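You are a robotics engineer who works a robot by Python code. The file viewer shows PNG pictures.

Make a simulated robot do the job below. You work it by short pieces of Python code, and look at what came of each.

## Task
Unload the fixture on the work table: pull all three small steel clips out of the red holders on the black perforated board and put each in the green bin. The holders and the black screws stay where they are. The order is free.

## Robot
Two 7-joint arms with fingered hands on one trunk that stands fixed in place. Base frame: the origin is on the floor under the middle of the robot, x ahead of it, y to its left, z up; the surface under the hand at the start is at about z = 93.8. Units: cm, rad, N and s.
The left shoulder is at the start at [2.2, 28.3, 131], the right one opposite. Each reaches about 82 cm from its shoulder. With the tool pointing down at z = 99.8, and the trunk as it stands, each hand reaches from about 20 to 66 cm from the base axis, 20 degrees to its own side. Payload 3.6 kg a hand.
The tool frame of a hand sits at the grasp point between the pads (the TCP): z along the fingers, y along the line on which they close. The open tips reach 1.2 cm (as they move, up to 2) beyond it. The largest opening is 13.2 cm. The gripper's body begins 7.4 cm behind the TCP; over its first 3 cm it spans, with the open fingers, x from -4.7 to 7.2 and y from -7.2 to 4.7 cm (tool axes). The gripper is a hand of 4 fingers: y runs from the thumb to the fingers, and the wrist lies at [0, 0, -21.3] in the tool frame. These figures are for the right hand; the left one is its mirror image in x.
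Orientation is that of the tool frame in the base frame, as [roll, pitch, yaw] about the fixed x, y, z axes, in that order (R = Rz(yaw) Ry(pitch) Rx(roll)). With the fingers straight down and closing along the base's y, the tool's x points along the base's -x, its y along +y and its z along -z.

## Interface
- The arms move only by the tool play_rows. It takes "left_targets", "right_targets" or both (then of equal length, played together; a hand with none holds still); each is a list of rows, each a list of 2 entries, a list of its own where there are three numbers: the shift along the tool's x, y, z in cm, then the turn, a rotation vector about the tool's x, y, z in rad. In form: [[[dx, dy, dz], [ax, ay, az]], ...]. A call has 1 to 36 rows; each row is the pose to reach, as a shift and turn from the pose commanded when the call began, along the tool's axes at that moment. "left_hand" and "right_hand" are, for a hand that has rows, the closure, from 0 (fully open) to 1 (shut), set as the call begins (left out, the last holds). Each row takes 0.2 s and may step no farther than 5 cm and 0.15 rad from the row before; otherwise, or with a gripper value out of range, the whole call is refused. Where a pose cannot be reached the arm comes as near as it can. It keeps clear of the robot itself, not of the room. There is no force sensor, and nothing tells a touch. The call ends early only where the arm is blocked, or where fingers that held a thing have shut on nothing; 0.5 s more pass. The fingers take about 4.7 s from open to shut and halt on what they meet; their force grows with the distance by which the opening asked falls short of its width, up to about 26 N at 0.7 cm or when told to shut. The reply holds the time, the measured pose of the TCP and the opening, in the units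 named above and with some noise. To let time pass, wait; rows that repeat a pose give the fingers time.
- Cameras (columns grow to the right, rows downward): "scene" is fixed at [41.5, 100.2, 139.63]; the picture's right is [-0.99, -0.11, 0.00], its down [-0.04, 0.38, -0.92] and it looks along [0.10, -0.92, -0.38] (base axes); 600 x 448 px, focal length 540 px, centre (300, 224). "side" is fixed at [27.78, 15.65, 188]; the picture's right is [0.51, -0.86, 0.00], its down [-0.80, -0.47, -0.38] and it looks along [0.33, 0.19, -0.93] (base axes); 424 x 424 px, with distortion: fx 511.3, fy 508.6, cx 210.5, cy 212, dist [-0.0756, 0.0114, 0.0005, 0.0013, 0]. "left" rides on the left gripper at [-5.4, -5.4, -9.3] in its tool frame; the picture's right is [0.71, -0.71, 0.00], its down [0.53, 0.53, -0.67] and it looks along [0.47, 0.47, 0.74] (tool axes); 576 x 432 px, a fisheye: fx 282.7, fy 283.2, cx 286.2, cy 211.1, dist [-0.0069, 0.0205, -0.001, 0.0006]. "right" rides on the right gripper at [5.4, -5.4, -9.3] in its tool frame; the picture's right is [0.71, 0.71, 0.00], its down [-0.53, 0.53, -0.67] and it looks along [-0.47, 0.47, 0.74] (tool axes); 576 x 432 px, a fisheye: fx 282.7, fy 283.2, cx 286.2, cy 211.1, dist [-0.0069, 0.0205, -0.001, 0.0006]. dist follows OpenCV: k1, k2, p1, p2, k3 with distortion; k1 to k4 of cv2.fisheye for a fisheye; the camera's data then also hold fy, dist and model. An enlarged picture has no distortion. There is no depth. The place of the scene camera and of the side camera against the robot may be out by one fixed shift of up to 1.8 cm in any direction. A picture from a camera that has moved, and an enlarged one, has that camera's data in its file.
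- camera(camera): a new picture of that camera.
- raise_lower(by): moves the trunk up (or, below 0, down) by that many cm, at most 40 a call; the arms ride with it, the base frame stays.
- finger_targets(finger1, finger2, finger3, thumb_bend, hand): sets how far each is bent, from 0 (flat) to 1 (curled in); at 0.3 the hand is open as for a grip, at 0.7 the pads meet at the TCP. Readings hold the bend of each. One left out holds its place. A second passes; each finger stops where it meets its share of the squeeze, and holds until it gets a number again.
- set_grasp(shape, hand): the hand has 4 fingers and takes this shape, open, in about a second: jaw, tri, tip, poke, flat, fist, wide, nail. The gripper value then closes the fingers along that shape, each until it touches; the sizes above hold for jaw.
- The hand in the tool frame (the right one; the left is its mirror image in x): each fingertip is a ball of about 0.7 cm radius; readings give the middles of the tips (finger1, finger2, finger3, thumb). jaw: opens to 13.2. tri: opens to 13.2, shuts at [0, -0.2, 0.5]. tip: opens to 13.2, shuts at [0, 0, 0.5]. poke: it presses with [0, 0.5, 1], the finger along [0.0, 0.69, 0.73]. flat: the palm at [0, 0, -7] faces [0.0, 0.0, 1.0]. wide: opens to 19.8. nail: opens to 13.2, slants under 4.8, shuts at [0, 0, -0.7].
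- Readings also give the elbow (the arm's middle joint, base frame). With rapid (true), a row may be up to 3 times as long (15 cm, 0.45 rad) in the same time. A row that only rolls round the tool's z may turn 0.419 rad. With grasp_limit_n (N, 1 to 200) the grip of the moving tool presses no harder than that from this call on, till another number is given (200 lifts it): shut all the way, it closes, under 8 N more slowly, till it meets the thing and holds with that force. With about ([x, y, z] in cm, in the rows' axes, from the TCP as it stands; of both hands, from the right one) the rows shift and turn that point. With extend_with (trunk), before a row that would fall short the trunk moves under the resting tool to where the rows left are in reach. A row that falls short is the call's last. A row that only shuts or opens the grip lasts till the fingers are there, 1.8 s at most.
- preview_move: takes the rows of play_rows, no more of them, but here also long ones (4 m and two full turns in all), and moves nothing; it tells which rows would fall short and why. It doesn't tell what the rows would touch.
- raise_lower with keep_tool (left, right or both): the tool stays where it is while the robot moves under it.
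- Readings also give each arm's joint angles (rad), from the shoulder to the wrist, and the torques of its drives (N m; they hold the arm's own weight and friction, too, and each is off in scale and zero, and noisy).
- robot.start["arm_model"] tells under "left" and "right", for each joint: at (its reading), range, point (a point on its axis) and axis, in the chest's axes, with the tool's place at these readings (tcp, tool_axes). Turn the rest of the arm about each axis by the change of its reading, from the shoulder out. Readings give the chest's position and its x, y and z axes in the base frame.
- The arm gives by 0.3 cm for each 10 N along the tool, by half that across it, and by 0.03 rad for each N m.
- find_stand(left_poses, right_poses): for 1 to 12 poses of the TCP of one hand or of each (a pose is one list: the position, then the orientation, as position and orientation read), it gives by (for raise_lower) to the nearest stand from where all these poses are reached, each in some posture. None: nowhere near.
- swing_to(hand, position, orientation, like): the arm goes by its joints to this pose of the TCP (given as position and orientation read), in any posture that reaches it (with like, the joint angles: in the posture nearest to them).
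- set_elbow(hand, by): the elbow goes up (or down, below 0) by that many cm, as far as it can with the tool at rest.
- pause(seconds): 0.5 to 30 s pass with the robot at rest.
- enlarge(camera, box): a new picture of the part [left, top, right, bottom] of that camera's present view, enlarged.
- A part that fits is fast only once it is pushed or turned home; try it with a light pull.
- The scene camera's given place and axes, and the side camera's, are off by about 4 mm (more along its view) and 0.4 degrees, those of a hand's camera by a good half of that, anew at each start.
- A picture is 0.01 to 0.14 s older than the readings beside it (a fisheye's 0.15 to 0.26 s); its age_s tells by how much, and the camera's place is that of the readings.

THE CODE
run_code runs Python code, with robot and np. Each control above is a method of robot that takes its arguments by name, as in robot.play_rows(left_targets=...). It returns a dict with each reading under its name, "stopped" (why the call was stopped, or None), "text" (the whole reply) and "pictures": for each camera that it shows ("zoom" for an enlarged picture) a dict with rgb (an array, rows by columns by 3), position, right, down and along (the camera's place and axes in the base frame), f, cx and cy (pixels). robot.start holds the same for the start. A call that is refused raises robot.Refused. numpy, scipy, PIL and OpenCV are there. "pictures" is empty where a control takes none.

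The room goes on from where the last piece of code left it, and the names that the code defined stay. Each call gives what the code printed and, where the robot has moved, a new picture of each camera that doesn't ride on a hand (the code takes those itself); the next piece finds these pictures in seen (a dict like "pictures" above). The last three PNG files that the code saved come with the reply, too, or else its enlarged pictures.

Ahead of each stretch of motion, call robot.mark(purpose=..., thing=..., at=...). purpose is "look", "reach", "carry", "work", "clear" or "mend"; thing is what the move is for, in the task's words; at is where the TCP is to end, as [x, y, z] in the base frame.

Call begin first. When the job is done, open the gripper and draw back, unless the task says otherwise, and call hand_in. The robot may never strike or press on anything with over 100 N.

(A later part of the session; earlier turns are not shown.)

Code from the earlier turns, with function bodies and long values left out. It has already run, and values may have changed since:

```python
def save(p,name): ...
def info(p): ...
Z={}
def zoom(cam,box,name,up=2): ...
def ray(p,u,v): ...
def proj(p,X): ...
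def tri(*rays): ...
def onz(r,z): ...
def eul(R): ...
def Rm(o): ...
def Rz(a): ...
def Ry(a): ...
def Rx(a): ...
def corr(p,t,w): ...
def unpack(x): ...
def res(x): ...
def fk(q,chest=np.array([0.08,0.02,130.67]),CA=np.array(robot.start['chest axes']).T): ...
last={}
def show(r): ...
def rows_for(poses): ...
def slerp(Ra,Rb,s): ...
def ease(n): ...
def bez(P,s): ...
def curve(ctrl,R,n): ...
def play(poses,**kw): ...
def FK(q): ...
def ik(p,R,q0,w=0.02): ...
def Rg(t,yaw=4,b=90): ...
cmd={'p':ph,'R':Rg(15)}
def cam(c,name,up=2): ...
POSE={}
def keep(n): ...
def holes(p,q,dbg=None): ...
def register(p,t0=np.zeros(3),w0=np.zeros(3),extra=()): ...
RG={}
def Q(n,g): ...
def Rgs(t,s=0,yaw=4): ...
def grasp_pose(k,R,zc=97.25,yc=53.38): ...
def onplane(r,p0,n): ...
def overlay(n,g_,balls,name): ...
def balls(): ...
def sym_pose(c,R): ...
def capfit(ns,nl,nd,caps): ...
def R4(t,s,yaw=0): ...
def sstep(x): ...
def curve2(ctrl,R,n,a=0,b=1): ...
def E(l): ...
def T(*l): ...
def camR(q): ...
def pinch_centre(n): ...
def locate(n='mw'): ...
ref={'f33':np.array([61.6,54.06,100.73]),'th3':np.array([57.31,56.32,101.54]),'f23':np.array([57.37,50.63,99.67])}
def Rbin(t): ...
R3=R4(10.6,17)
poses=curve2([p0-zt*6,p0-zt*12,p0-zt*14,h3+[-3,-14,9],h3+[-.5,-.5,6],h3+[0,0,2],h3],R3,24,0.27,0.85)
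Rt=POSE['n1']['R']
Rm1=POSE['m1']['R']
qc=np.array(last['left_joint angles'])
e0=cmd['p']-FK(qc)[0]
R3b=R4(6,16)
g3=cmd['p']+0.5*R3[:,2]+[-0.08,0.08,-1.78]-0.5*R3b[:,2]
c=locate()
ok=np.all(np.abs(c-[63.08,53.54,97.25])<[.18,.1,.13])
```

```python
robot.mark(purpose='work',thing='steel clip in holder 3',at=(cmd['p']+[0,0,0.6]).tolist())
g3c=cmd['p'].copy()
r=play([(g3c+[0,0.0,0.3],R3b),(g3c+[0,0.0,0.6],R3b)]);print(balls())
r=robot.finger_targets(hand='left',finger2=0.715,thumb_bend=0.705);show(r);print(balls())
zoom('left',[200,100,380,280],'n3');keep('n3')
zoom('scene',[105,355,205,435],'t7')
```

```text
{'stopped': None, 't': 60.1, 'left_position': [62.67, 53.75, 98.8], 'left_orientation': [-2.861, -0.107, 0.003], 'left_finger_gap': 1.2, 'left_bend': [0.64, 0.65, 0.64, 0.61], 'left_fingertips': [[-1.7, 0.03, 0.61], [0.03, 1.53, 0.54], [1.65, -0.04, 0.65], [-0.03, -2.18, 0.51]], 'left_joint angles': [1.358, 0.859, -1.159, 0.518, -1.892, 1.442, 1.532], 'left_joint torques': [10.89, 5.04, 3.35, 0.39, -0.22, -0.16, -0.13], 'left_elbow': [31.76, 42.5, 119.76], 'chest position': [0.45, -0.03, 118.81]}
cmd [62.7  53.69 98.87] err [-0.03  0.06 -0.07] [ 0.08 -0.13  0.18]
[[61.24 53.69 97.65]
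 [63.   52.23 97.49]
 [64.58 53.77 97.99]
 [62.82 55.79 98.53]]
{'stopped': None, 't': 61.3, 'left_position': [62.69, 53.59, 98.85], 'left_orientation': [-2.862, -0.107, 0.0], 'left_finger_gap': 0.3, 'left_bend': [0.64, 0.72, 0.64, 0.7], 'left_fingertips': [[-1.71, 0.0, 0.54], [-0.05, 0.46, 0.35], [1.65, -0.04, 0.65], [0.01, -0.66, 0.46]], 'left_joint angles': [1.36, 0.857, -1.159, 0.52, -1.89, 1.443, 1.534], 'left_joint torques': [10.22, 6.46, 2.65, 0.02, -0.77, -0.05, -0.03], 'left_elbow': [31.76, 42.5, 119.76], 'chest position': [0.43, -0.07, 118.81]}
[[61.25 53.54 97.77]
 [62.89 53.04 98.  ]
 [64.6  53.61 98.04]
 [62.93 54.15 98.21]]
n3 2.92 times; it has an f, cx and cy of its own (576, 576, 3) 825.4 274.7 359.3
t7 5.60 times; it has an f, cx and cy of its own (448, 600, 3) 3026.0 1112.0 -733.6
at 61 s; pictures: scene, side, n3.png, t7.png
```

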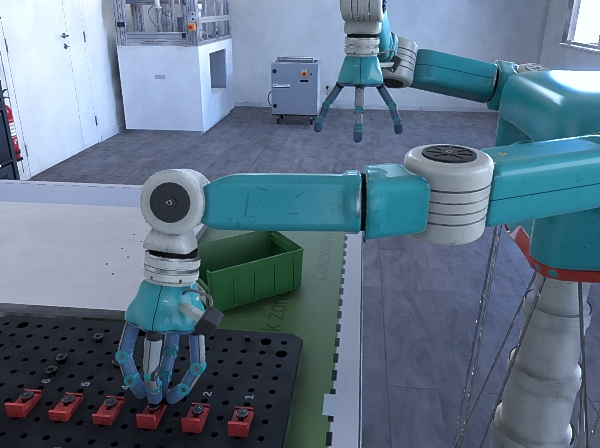

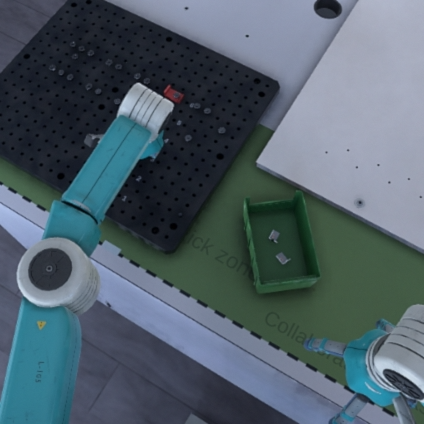

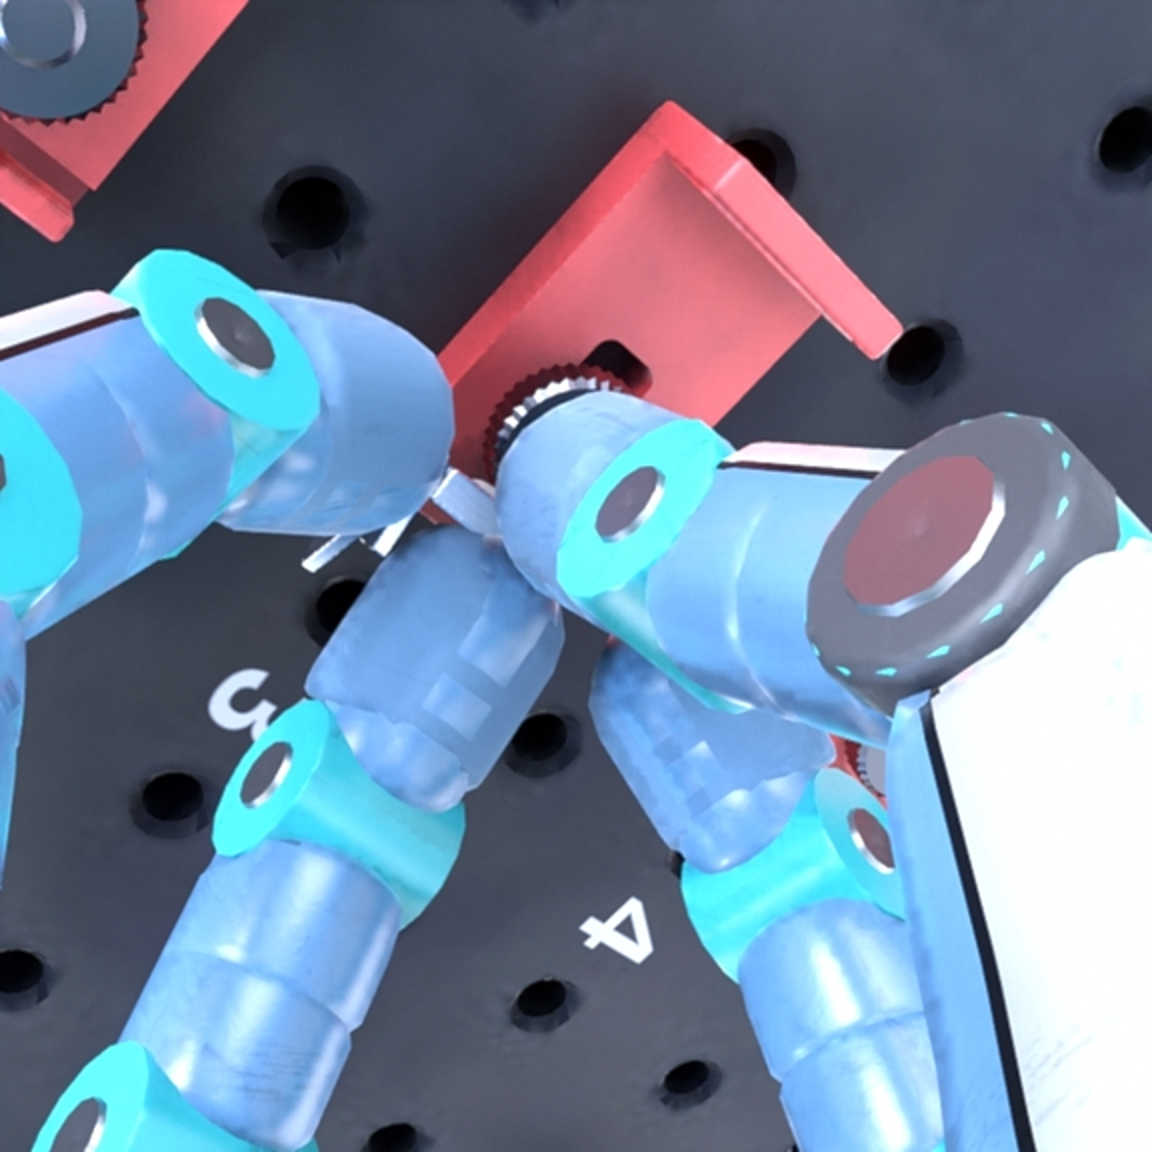

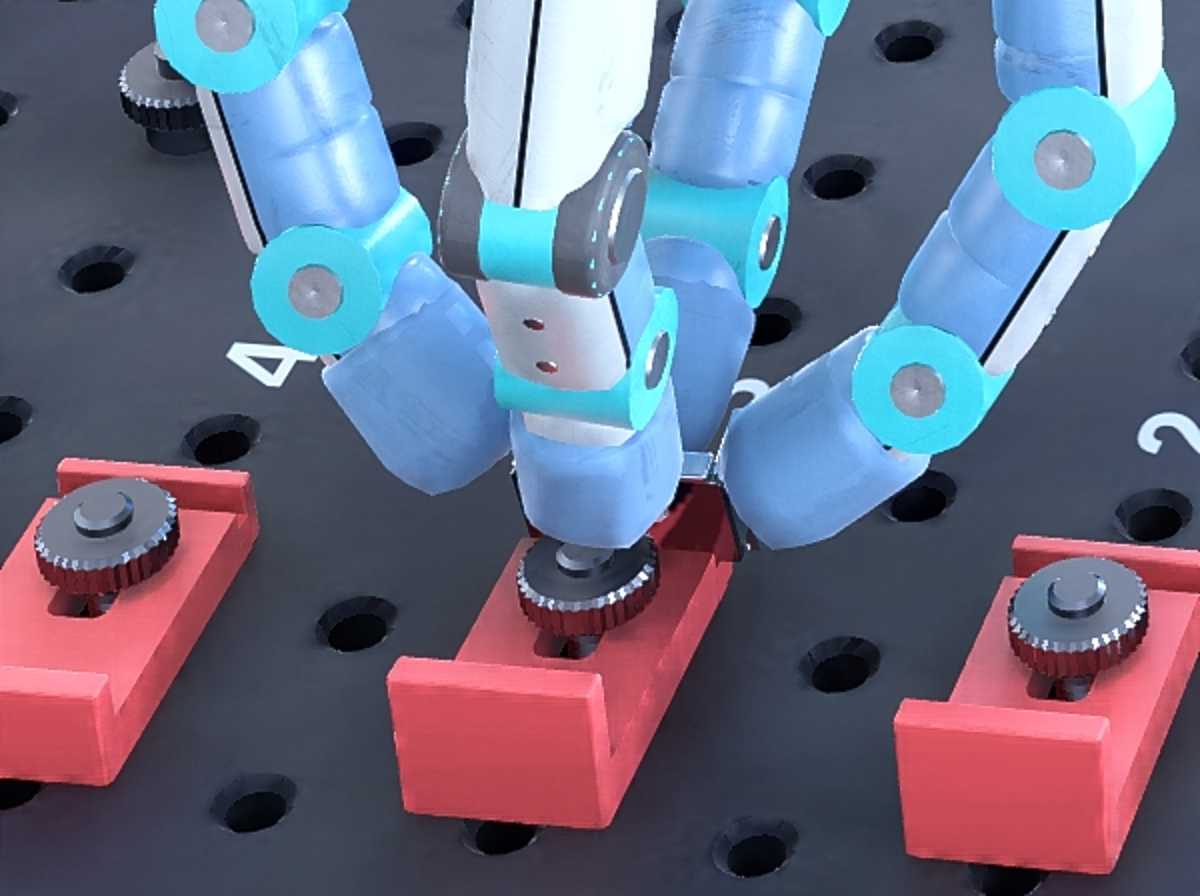

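```python
robot.mark(purpose='mend',thing='steel clip in holder 3, grip anew',at=(g3c+[0,-0.05,-0.17]).tolist())
r=robot.finger_targets(hand='left',finger1=0.61,finger3=0.61,finger2=0.655,thumb_bend=0.605);show(r);print(balls())
c=locate()
zoom('left',[200,100,380,280],'n4');keep('n4')
zoom('scene',[105,355,205,435],'t8')
```

```text
{'stopped': None, 't': 62.2, 'left_position': [62.65, 53.74, 98.76], 'left_orientation': [-2.859, -0.108, 0.002], 'left_finger_gap': 1.66, 'left_bend': [0.61, 0.65, 0.61, 0.6], 'left_fingertips': [[-2.18, 0.02, 0.44], [0.04, 1.46, 0.54], [2.26, 0.02, 0.58], [0.08, -2.27, 0.42]], 'left_joint angles': [1.358, 0.859, -1.159, 0.518, -1.892, 1.442, 1.532], 'left_joint torques': [10.57, 5.45, 3.08, 0.49, -0.25, -0.17, -0.06], 'left_elbow': [31.76, 42.5, 119.76], 'chest position': [0.44, -0.03, 118.81]}
[[60.73 53.64 97.72]
 [62.99 52.29 97.46]
 [65.16 53.69 98.06]
 [62.9  55.84 98.62]]
7 holes 0.09 [ 0.41 -0.07  0.07] [-0.25  0.39 -0.14]
pinch centre [62.98 53.77 97.9 ]
n4 2.92 times; it has an f, cx and cy of its own (576, 576, 3) 825.4 274.7 359.3
t8 5.60 times; it has an f, cx and cy of its own (448, 600, 3) 3026.0 1112.0 -733.6
at 62 s; pictures: scene, side, n4.png, t8.png
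```

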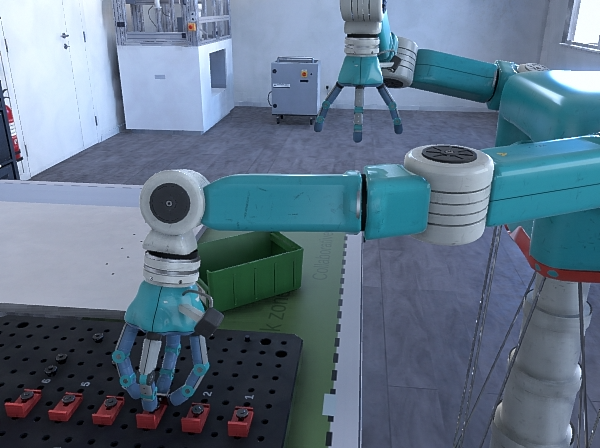

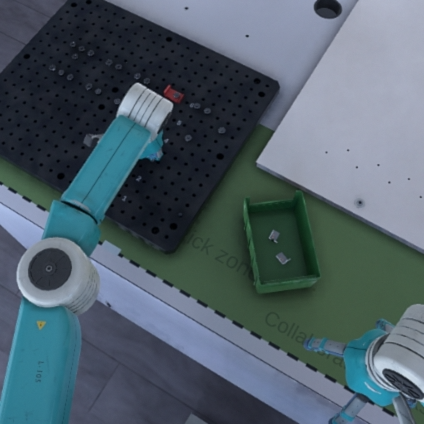

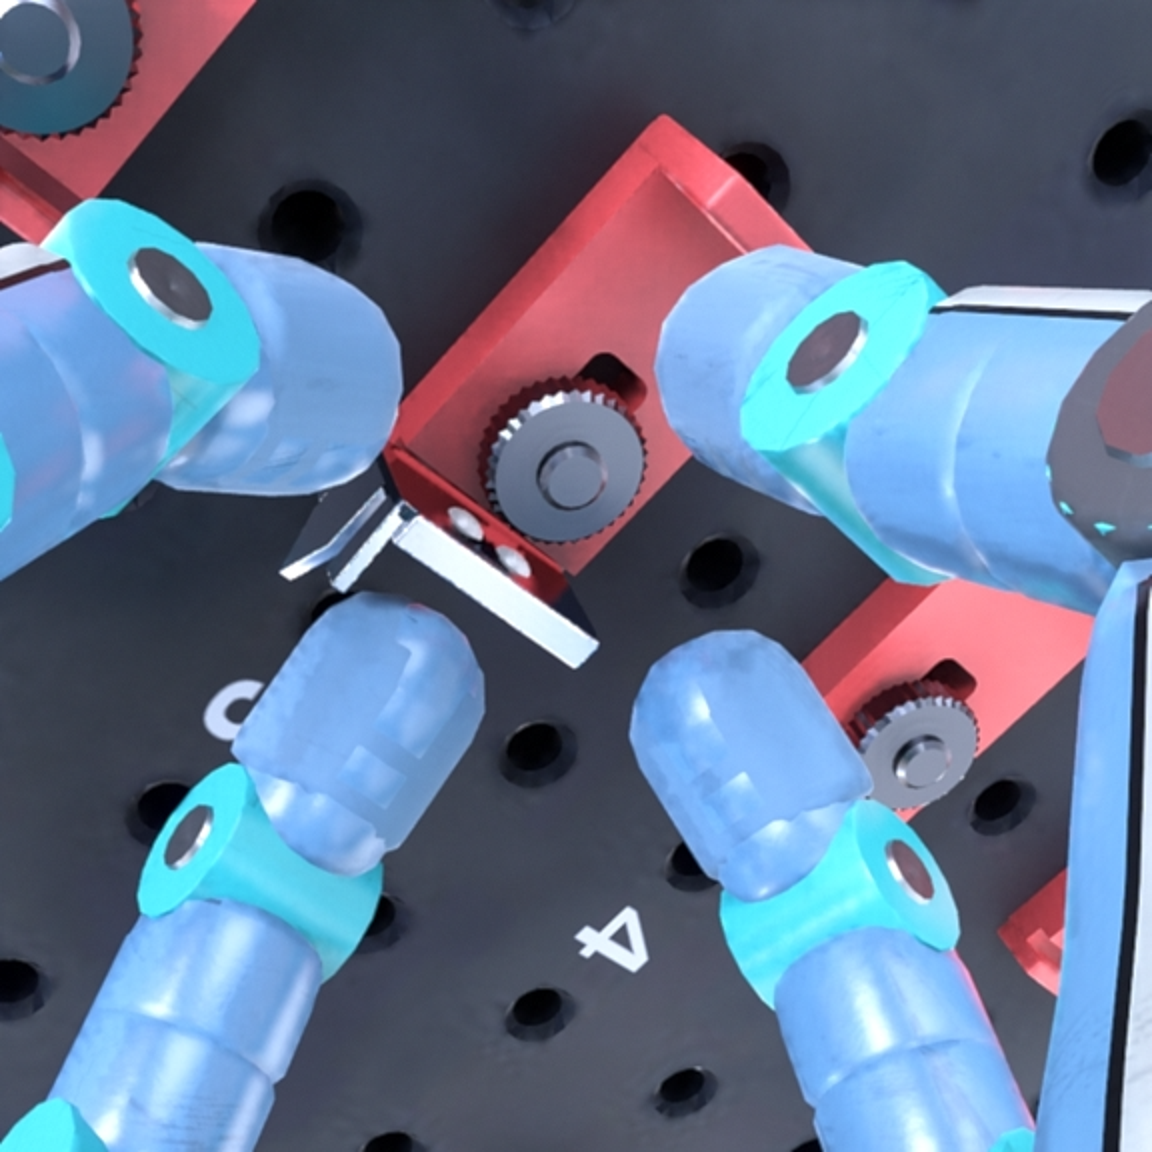

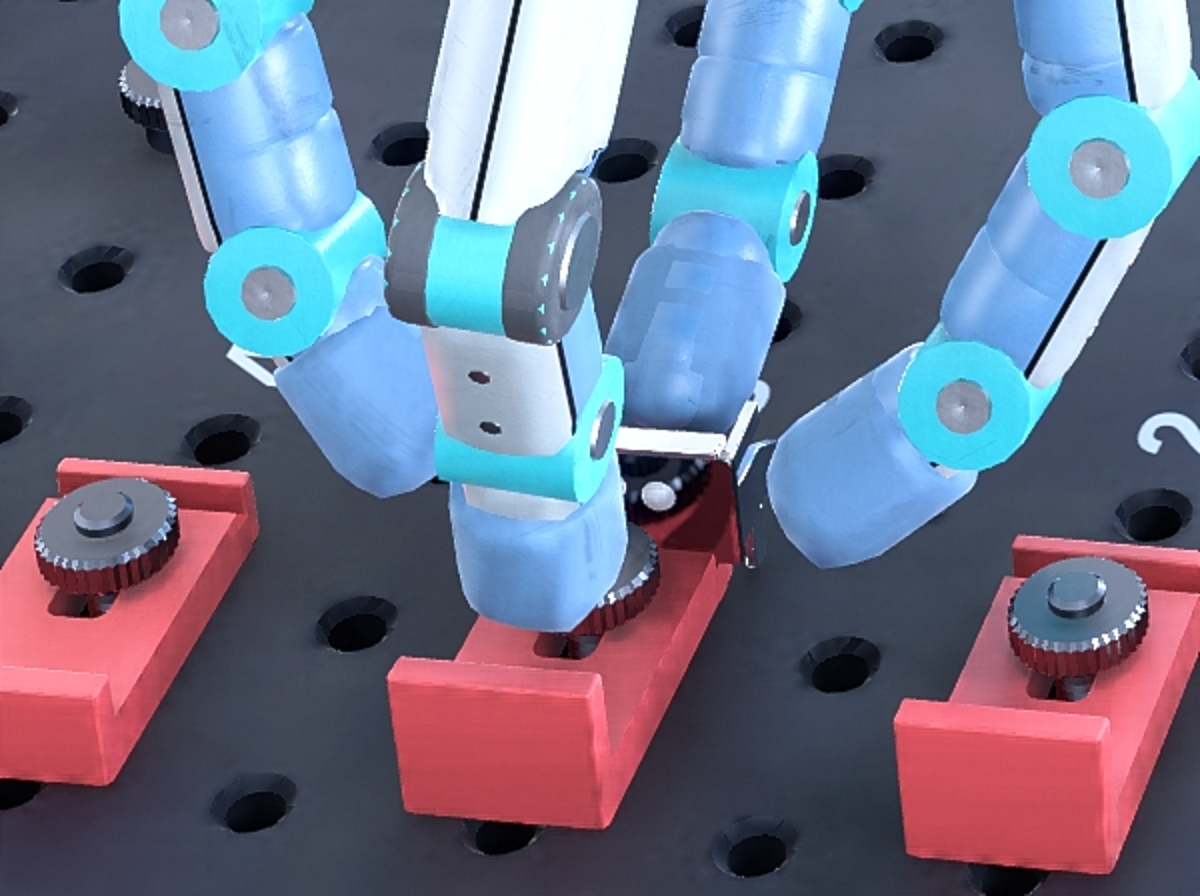

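```python
RG['n4']=RG['mw']
for nm,uv in[('+y far',(600,645)),('outer corner',(402,501))]: print(nm,onz(ray(Q('n4','n4'),uv[0]/2,uv[1]/2),97.75))
R3c=R4(6.3,14);g3=cmd['p']+0.5*R3b[:,2]+[0.04,-0.25,-0.8]-0.5*R3c[:,2]
pv=robot.preview_move(left_targets=rows_for([(g3,R3c)]))['text'];print(pv)
robot.mark(purpose='mend',thing='steel clip in holder 3, grip anew',at=g3.tolist())
r=play(curve2([g3+[0,0,0.4],g3],R3c,4,0,0.8));print(balls())
c=locate()
ok=np.all(np.abs(c-[63.0,53.5,97.15])<[.18,.085,.1])
if ok:
    r=robot.finger_targets(hand='left',finger1=0.657,finger3=0.657);show(r);print(balls())
zoom('left',[200,100,380,280],'n5');keep('n5')
zoom('scene',[105,355,205,435],'t9')
```

```text
+y far [64.1  53.59 97.75]
outer corner [61.93 53.57 97.75]
every row is in reach
left fingertips at the last pose, as now bent (base frame): [[60.7, 53.6, 97.3], [62.8, 52.1, 97.2], [65.0, 53.6, 97.7], [62.7, 55.8, 98.1]]
{'stopped': None, 't': 63.4, 'left_position': [62.77, 53.53, 98.03], 'left_orientation': [-2.899, -0.105, -0.001], 'left_finger_gap': 1.66, 'left_bend': [0.61, 0.65, 0.61, 0.6], 'left_fingertips': [[-2.18, 0.02, 0.44], [0.04, 1.46, 0.54], [2.26, 0.02, 0.58], [0.08, -2.27, 0.42]], 'left_joint angles': [1.356, 0.833, -1.141, 0.456, -1.868, 1.426, 1.487], 'left_joint torques': [10.8, 5.28, 2.95, 0.36, -0.25, -0.21, -0.12], 'left_elbow': [32.41, 42.15, 118.99], 'chest position': [0.44, -0.03, 118.81]}
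cmd [62.74 53.46 98.07] err [ 0.03  0.07 -0.04] [-0.1   0.28 -0.07]
[[60.85 53.42 96.99]
 [63.1  52.04 96.78]
 [65.28 53.45 97.32]
 [63.04 55.63 97.8 ]]
5 holes 0.11 [ 0.43 -0.08 -0.09] [-0.16  0.39 -0.24]
pinch centre [63.16 53.38 97.13]
n5 2.92 times; it has an f, cx and cy of its own (576, 576, 3) 825.4 274.7 359.3
t9 5.60 times; it has an f, cx and cy of its own (448, 600, 3) 3026.0 1112.0 -733.6
at 63 s; pictures: scene, side, n5.png, t9.png
```

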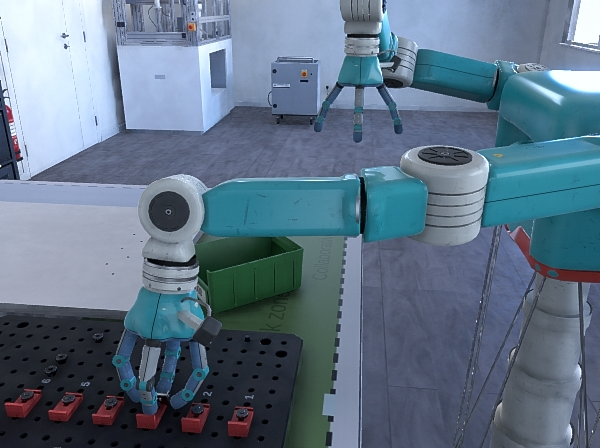

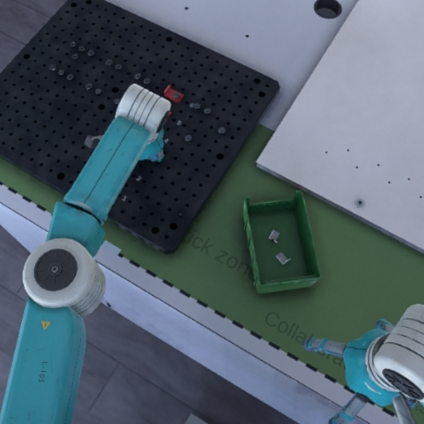

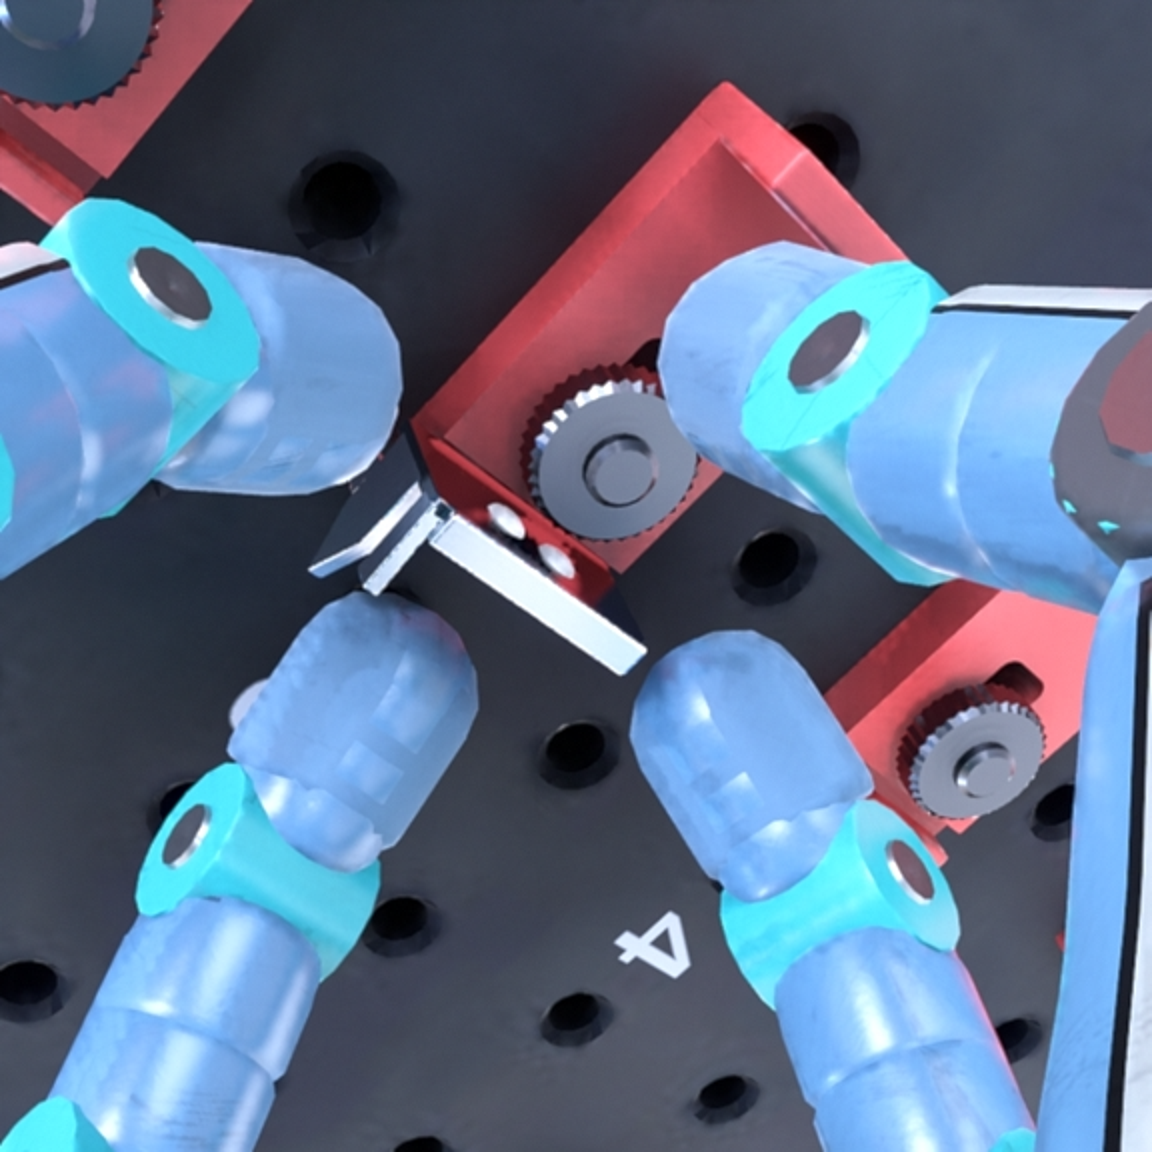

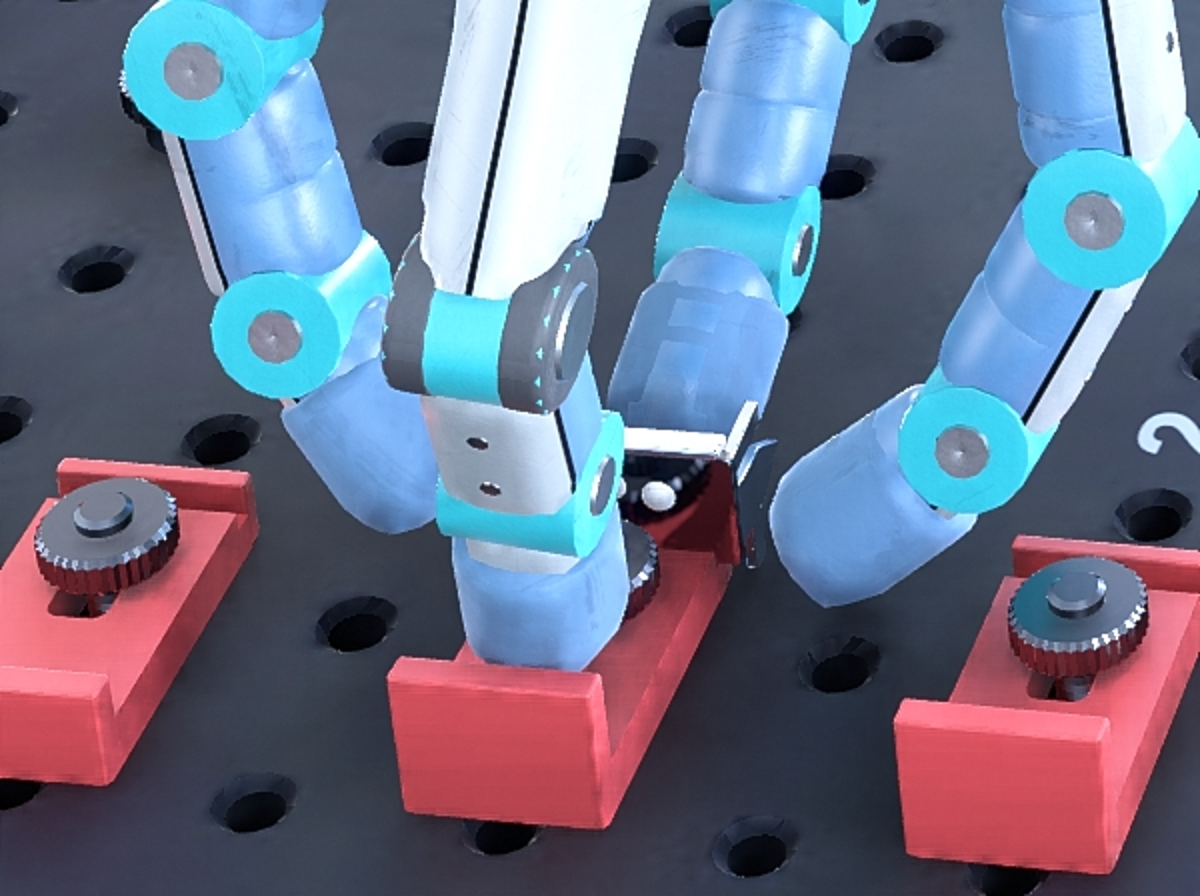

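```python
r=play([(cmd['p']+[-0.1,0.13,0.0],R3c)])
c=locate()
ok=np.all(np.abs(c-[63.02,53.5,97.13])<[.18,.1,.12])
if ok:
    r=robot.finger_targets(hand='left',finger1=0.657,finger3=0.657);show(r);print(balls())
zoom('left',[200,100,380,280],'n6');keep('n6')
zoom('scene',[105,355,205,435],'t10')
```

```text
{'stopped': None, 't': 63.9, 'left_position': [62.67, 53.58, 98.1], 'left_orientation': [-2.899, -0.105, -0.001], 'left_finger_gap': 1.66, 'left_bend': [0.61, 0.65, 0.61, 0.6], 'left_fingertips': [[-2.18, 0.02, 0.44], [0.04, 1.46, 0.54], [2.26, 0.02, 0.58], [0.08, -2.27, 0.42]], 'left_joint angles': [1.353, 0.841, -1.141, 0.468, -1.868, 1.428, 1.489], 'left_joint torques': [11.18, 5.05, 3.16, 0.32, -0.24, -0.18, -0.12], 'left_elbow': [32.2, 42.22, 119.33], 'chest position': [0.43, -0.02, 118.81]}
cmd [62.64 53.59 98.07] err [ 0.03 -0.01  0.03] [-0.1   0.28 -0.07]
4 holes 0.02 [ 0.62 -0.26  0.05] [-0.09  0.69 -0.16]
pinch centre [63.07 53.49 97.16]
{'stopped': None, 't': 65.2, 'left_position': [62.56, 53.8, 98.05], 'left_orientation': [-2.897, -0.105, 0.0], 'left_finger_gap': 1.19, 'left_bend': [0.66, 0.65, 0.65, 0.6], 'left_fingertips': [[-1.43, -0.02, 0.33], [0.04, 1.46, 0.54], [1.42, 0.02, 0.49], [0.08, -2.27, 0.42]], 'left_joint angles': [1.353, 0.841, -1.141, 0.466, -1.868, 1.428, 1.489], 'left_joint torques': [10.96, 4.21, 3.17, 1.08, 0.41, -0.07, -0.13], 'left_elbow': [32.2, 42.22, 119.33], 'chest position': [0.43, -0.01, 118.81]}
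[[61.37 53.7  97.21]
 [62.89 52.31 96.8 ]
 [64.22 53.7  97.34]
 [62.82 55.9  97.82]]
n6 2.92 times; it has an f, cx and cy of its own (576, 576, 3) 825.4 274.7 359.3
t10 5.60 times; it has an f, cx and cy of its own (448, 600, 3) 3026.0 1112.0 -733.6
at 65 s; pictures: scene, side, n6.png, t10.png
```

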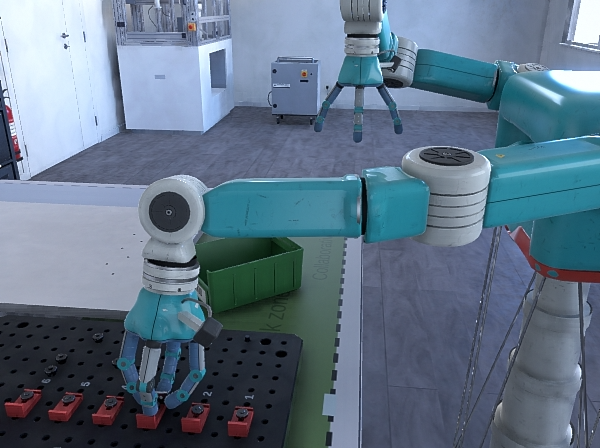

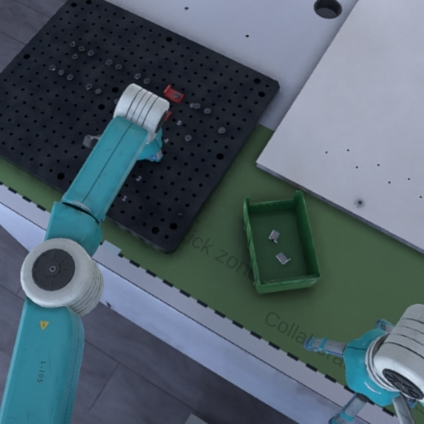

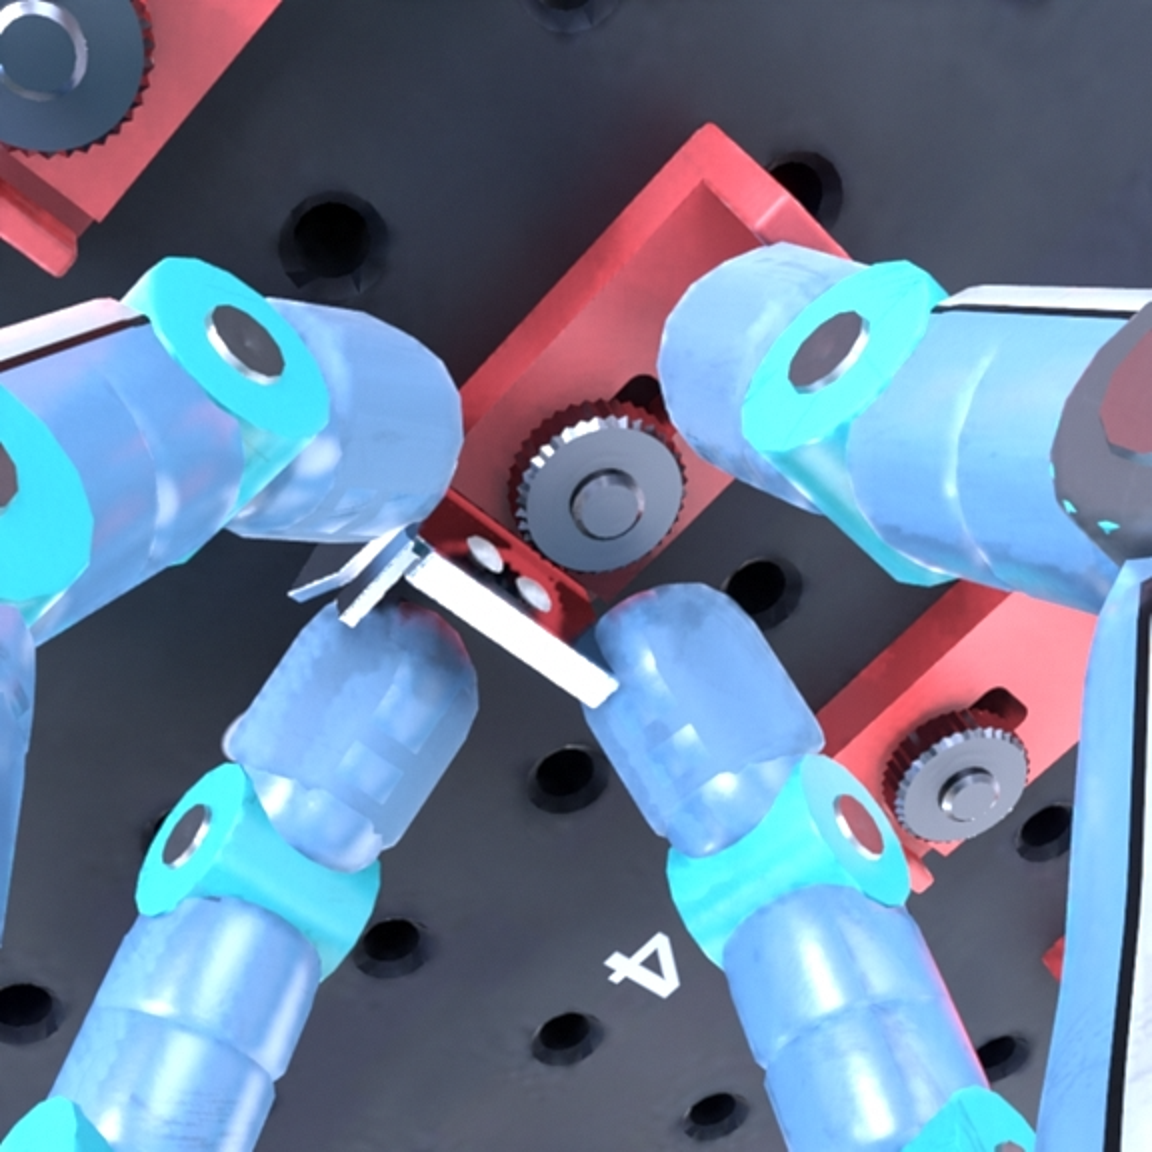

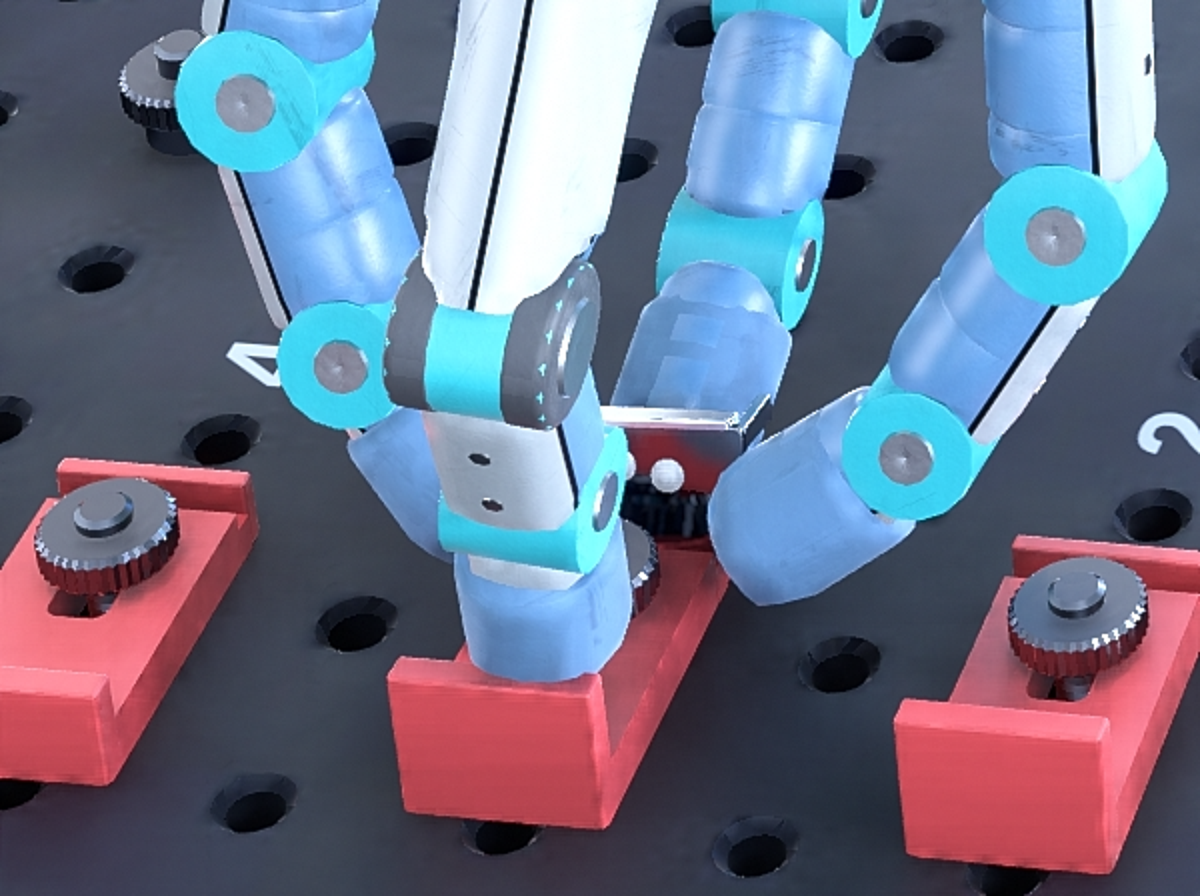

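```python
r=robot.finger_targets(hand='left',finger1=0.618,finger3=0.618);show(r)
c=locate()
r=play([(cmd['p']+np.clip(np.array([63.03,53.39,97.15])-c,-.2,.2)*[1,1,0],R3c)])
c=locate()
zoom('left',[200,100,380,280],'n7');keep('n7')
zoom('scene',[105,355,205,435],'t11')
```

```text
{'stopped': None, 't': 66.4, 'left_position': [62.62, 53.69, 98.06], 'left_orientation': [-2.897, -0.105, -0.001], 'left_finger_gap': 1.7, 'left_bend': [0.61, 0.65, 0.61, 0.6], 'left_fingertips': [[-2.17, -0.05, 0.46], [0.04, 1.46, 0.54], [2.16, 0.03, 0.43], [0.08, -2.27, 0.42]], 'left_joint angles': [1.349, 0.846, -1.141, 0.478, -1.866, 1.429, 1.494], 'left_joint torques': [10.7, 5.88, 3.09, 0.43, -0.22, -0.16, -0.1], 'left_elbow': [31.88, 42.56, 119.49], 'chest position': [0.44, -0.03, 118.81]}
5 holes 0.07 [ 0.45 -0.06 -0.03] [-0.22  0.36 -0.27]
pinch centre [62.97 53.62 97.11]
{'stopped': None, 't': 67.1, 'left_position': [62.65, 53.41, 98.04], 'left_orientation': [-2.897, -0.105, -0.001], 'left_finger_gap': 1.7, 'left_bend': [0.61, 0.65, 0.61, 0.59], 'left_fingertips': [[-2.17, -0.05, 0.46], [0.04, 1.46, 0.54], [2.07, 0.01, 0.5], [0.08, -2.27, 0.42]], 'left_joint angles': [1.347, 0.848, -1.143, 0.492, -1.868, 1.431, 1.506], 'left_joint torques': [10.5, 5.1, 3.12, 0.41, -0.24, -0.17, -0.05], 'left_elbow': [31.81, 42.52, 119.06], 'chest position': [0.44, -0.03, 118.81]}
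cmd [62.7  53.39 98.07] err [-0.05  0.02 -0.03] [ 0.01  0.28 -0.06]
5 holes 0.08 [ 0.39 -0.06 -0.  ] [-0.2   0.46 -0.15]
pinch centre [63.   53.39 97.16]
n7 2.92 times; it has an f, cx and cy of its own (576, 576, 3) 825.4 274.7 359.3
t11 5.60 times; it has an f, cx and cy of its own (448, 600, 3) 3026.0 1112.0 -733.6
at 67 s; pictures: scene, side, n7.png, t11.png
```

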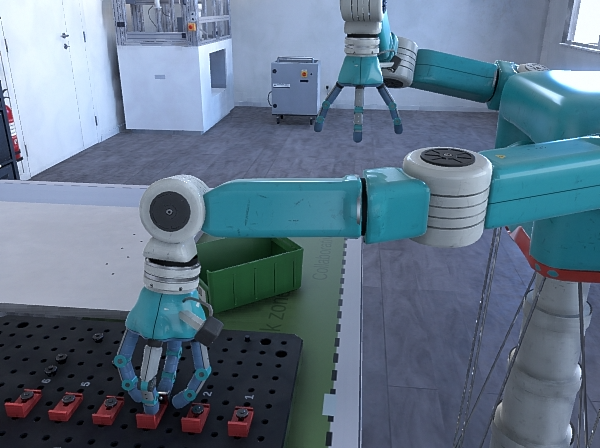

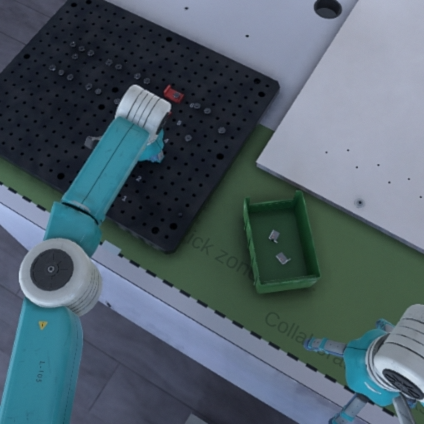

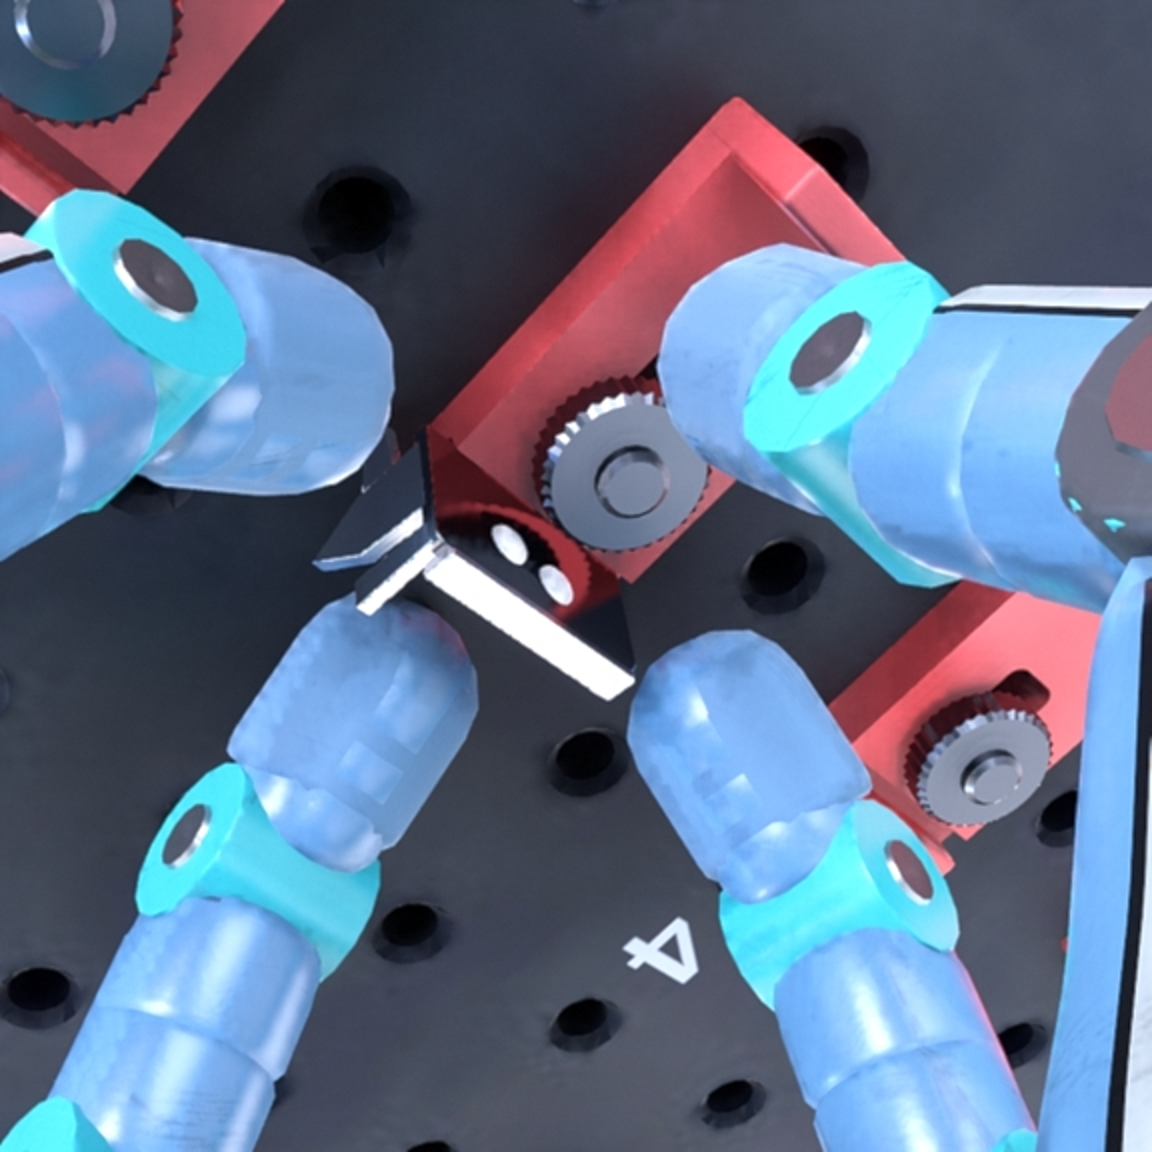

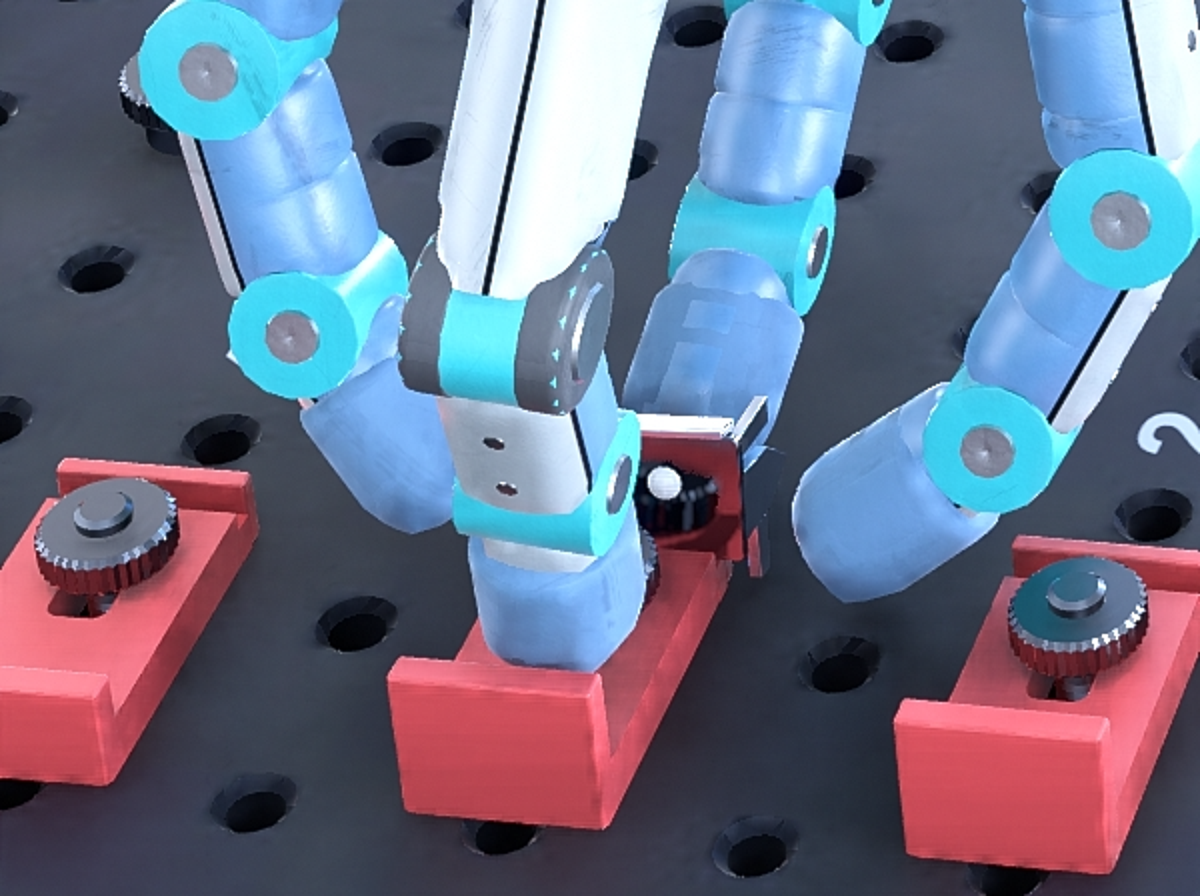

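```python
RG['n7']=register(Z['n7'],RG['mw'][:3],RG['mw'][3:],E([([58.15,54.43,97.21],(64,21)),([63.15,54.43,97.21],(634,484)),([68.15,54.43,97.21],(995,780))]));print(pinch_centre('n7'))
top=T(('n7',436,541),('t11',738,444));bot=T(('n7',429,429),('t11',746,559));print(top,bot,T(('n7',451,557),('t11',726,435)))
far=onz(ray(Q('n7','n7'),635/2,680/2),top[0][2]+.04);print(far,onz(ray(Q('n7','n7'),617/2,580/2),bot[0][2]))
# same for clip 2 when it was gripped
RG['m3']=register(Z['m3'],RG['m1'][:3],RG['m1'][3:],E([([53.15,54.43,97.21],(50,19)),([58.15,54.43,97.21],(621,493)),([63.15,54.43,97.21],(1003,811))]));print(pinch_centre('m3'),onz(ray(Q('m3','m3'),643/2,668/2),97.75),onz(ray(Q('m3','m3'),453/2,519/2),97.75))
```

```text
3 holes 0.17 [ 0.35 -0.16  0.01] [ 0.59  0.26 -0.45]
[62.98 53.41 97.15]
(array([61.97, 53.32, 97.68]), [0.028654088417119326, 0.02865408841713125]) (array([61.88, 53.67, 96.54]), [0.03423996562580946, 0.034239965625797154]) (array([62.09, 53.31, 97.78]), [0.03106666502419929, 0.031066665024203848])
[64.08 53.34 97.72] [64.08 53.62 96.54]
3 holes 0.06 [ 0.48 -0.03 -0.06] [-0.45  0.6  -0.6 ]
[58.01 53.51 97.18] [59.06 53.6  97.75] [57.06 53.63 97.75]
at 67 s; pictures: none, as the robot has not moved
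```

```python
r=robot.finger_targets(hand='left',finger1=0.648,finger3=0.648);show(r);print(balls())
c=locate()
zoom('left',[200,100,380,280],'n8');keep('n8')
zoom('scene',[105,355,205,435],'t12')
```

```text
{'stopped': None, 't': 68.4, 'left_position': [62.65, 53.4, 98.09], 'left_orientation': [-2.897, -0.105, -0.001], 'left_finger_gap': 1.31, 'left_bend': [0.64, 0.65, 0.64, 0.59], 'left_fingertips': [[-1.55, -0.05, 0.61], [0.04, 1.46, 0.54], [1.67, 0.02, 0.47], [0.08, -2.27, 0.42]], 'left_joint angles': [1.349, 0.848, -1.141, 0.492, -1.868, 1.431, 1.504], 'left_joint torques': [10.61, 5.73, 2.81, 0.62, -0.21, -0.14, -0.09], 'left_elbow': [31.81, 42.52, 119.06], 'chest position': [0.44, -0.04, 118.81]}
[[61.37 53.4  96.97]
 [62.98 51.91 96.84]
 [64.56 53.29 97.43]
 [62.92 55.5  97.86]]
4 holes 0.03 [ 0.43 -0.06 -0.07] [-0.27  0.65 -0.15]
pinch centre [63.01 53.38 97.13]
n8 2.92 times; it has an f, cx and cy of its own (576, 576, 3) 825.4 274.7 359.3
t12 5.60 times; it has an f, cx and cy of its own (448, 600, 3) 3026.0 1112.0 -733.6
at 68 s; pictures: scene, side, n8.png, t12.png
```

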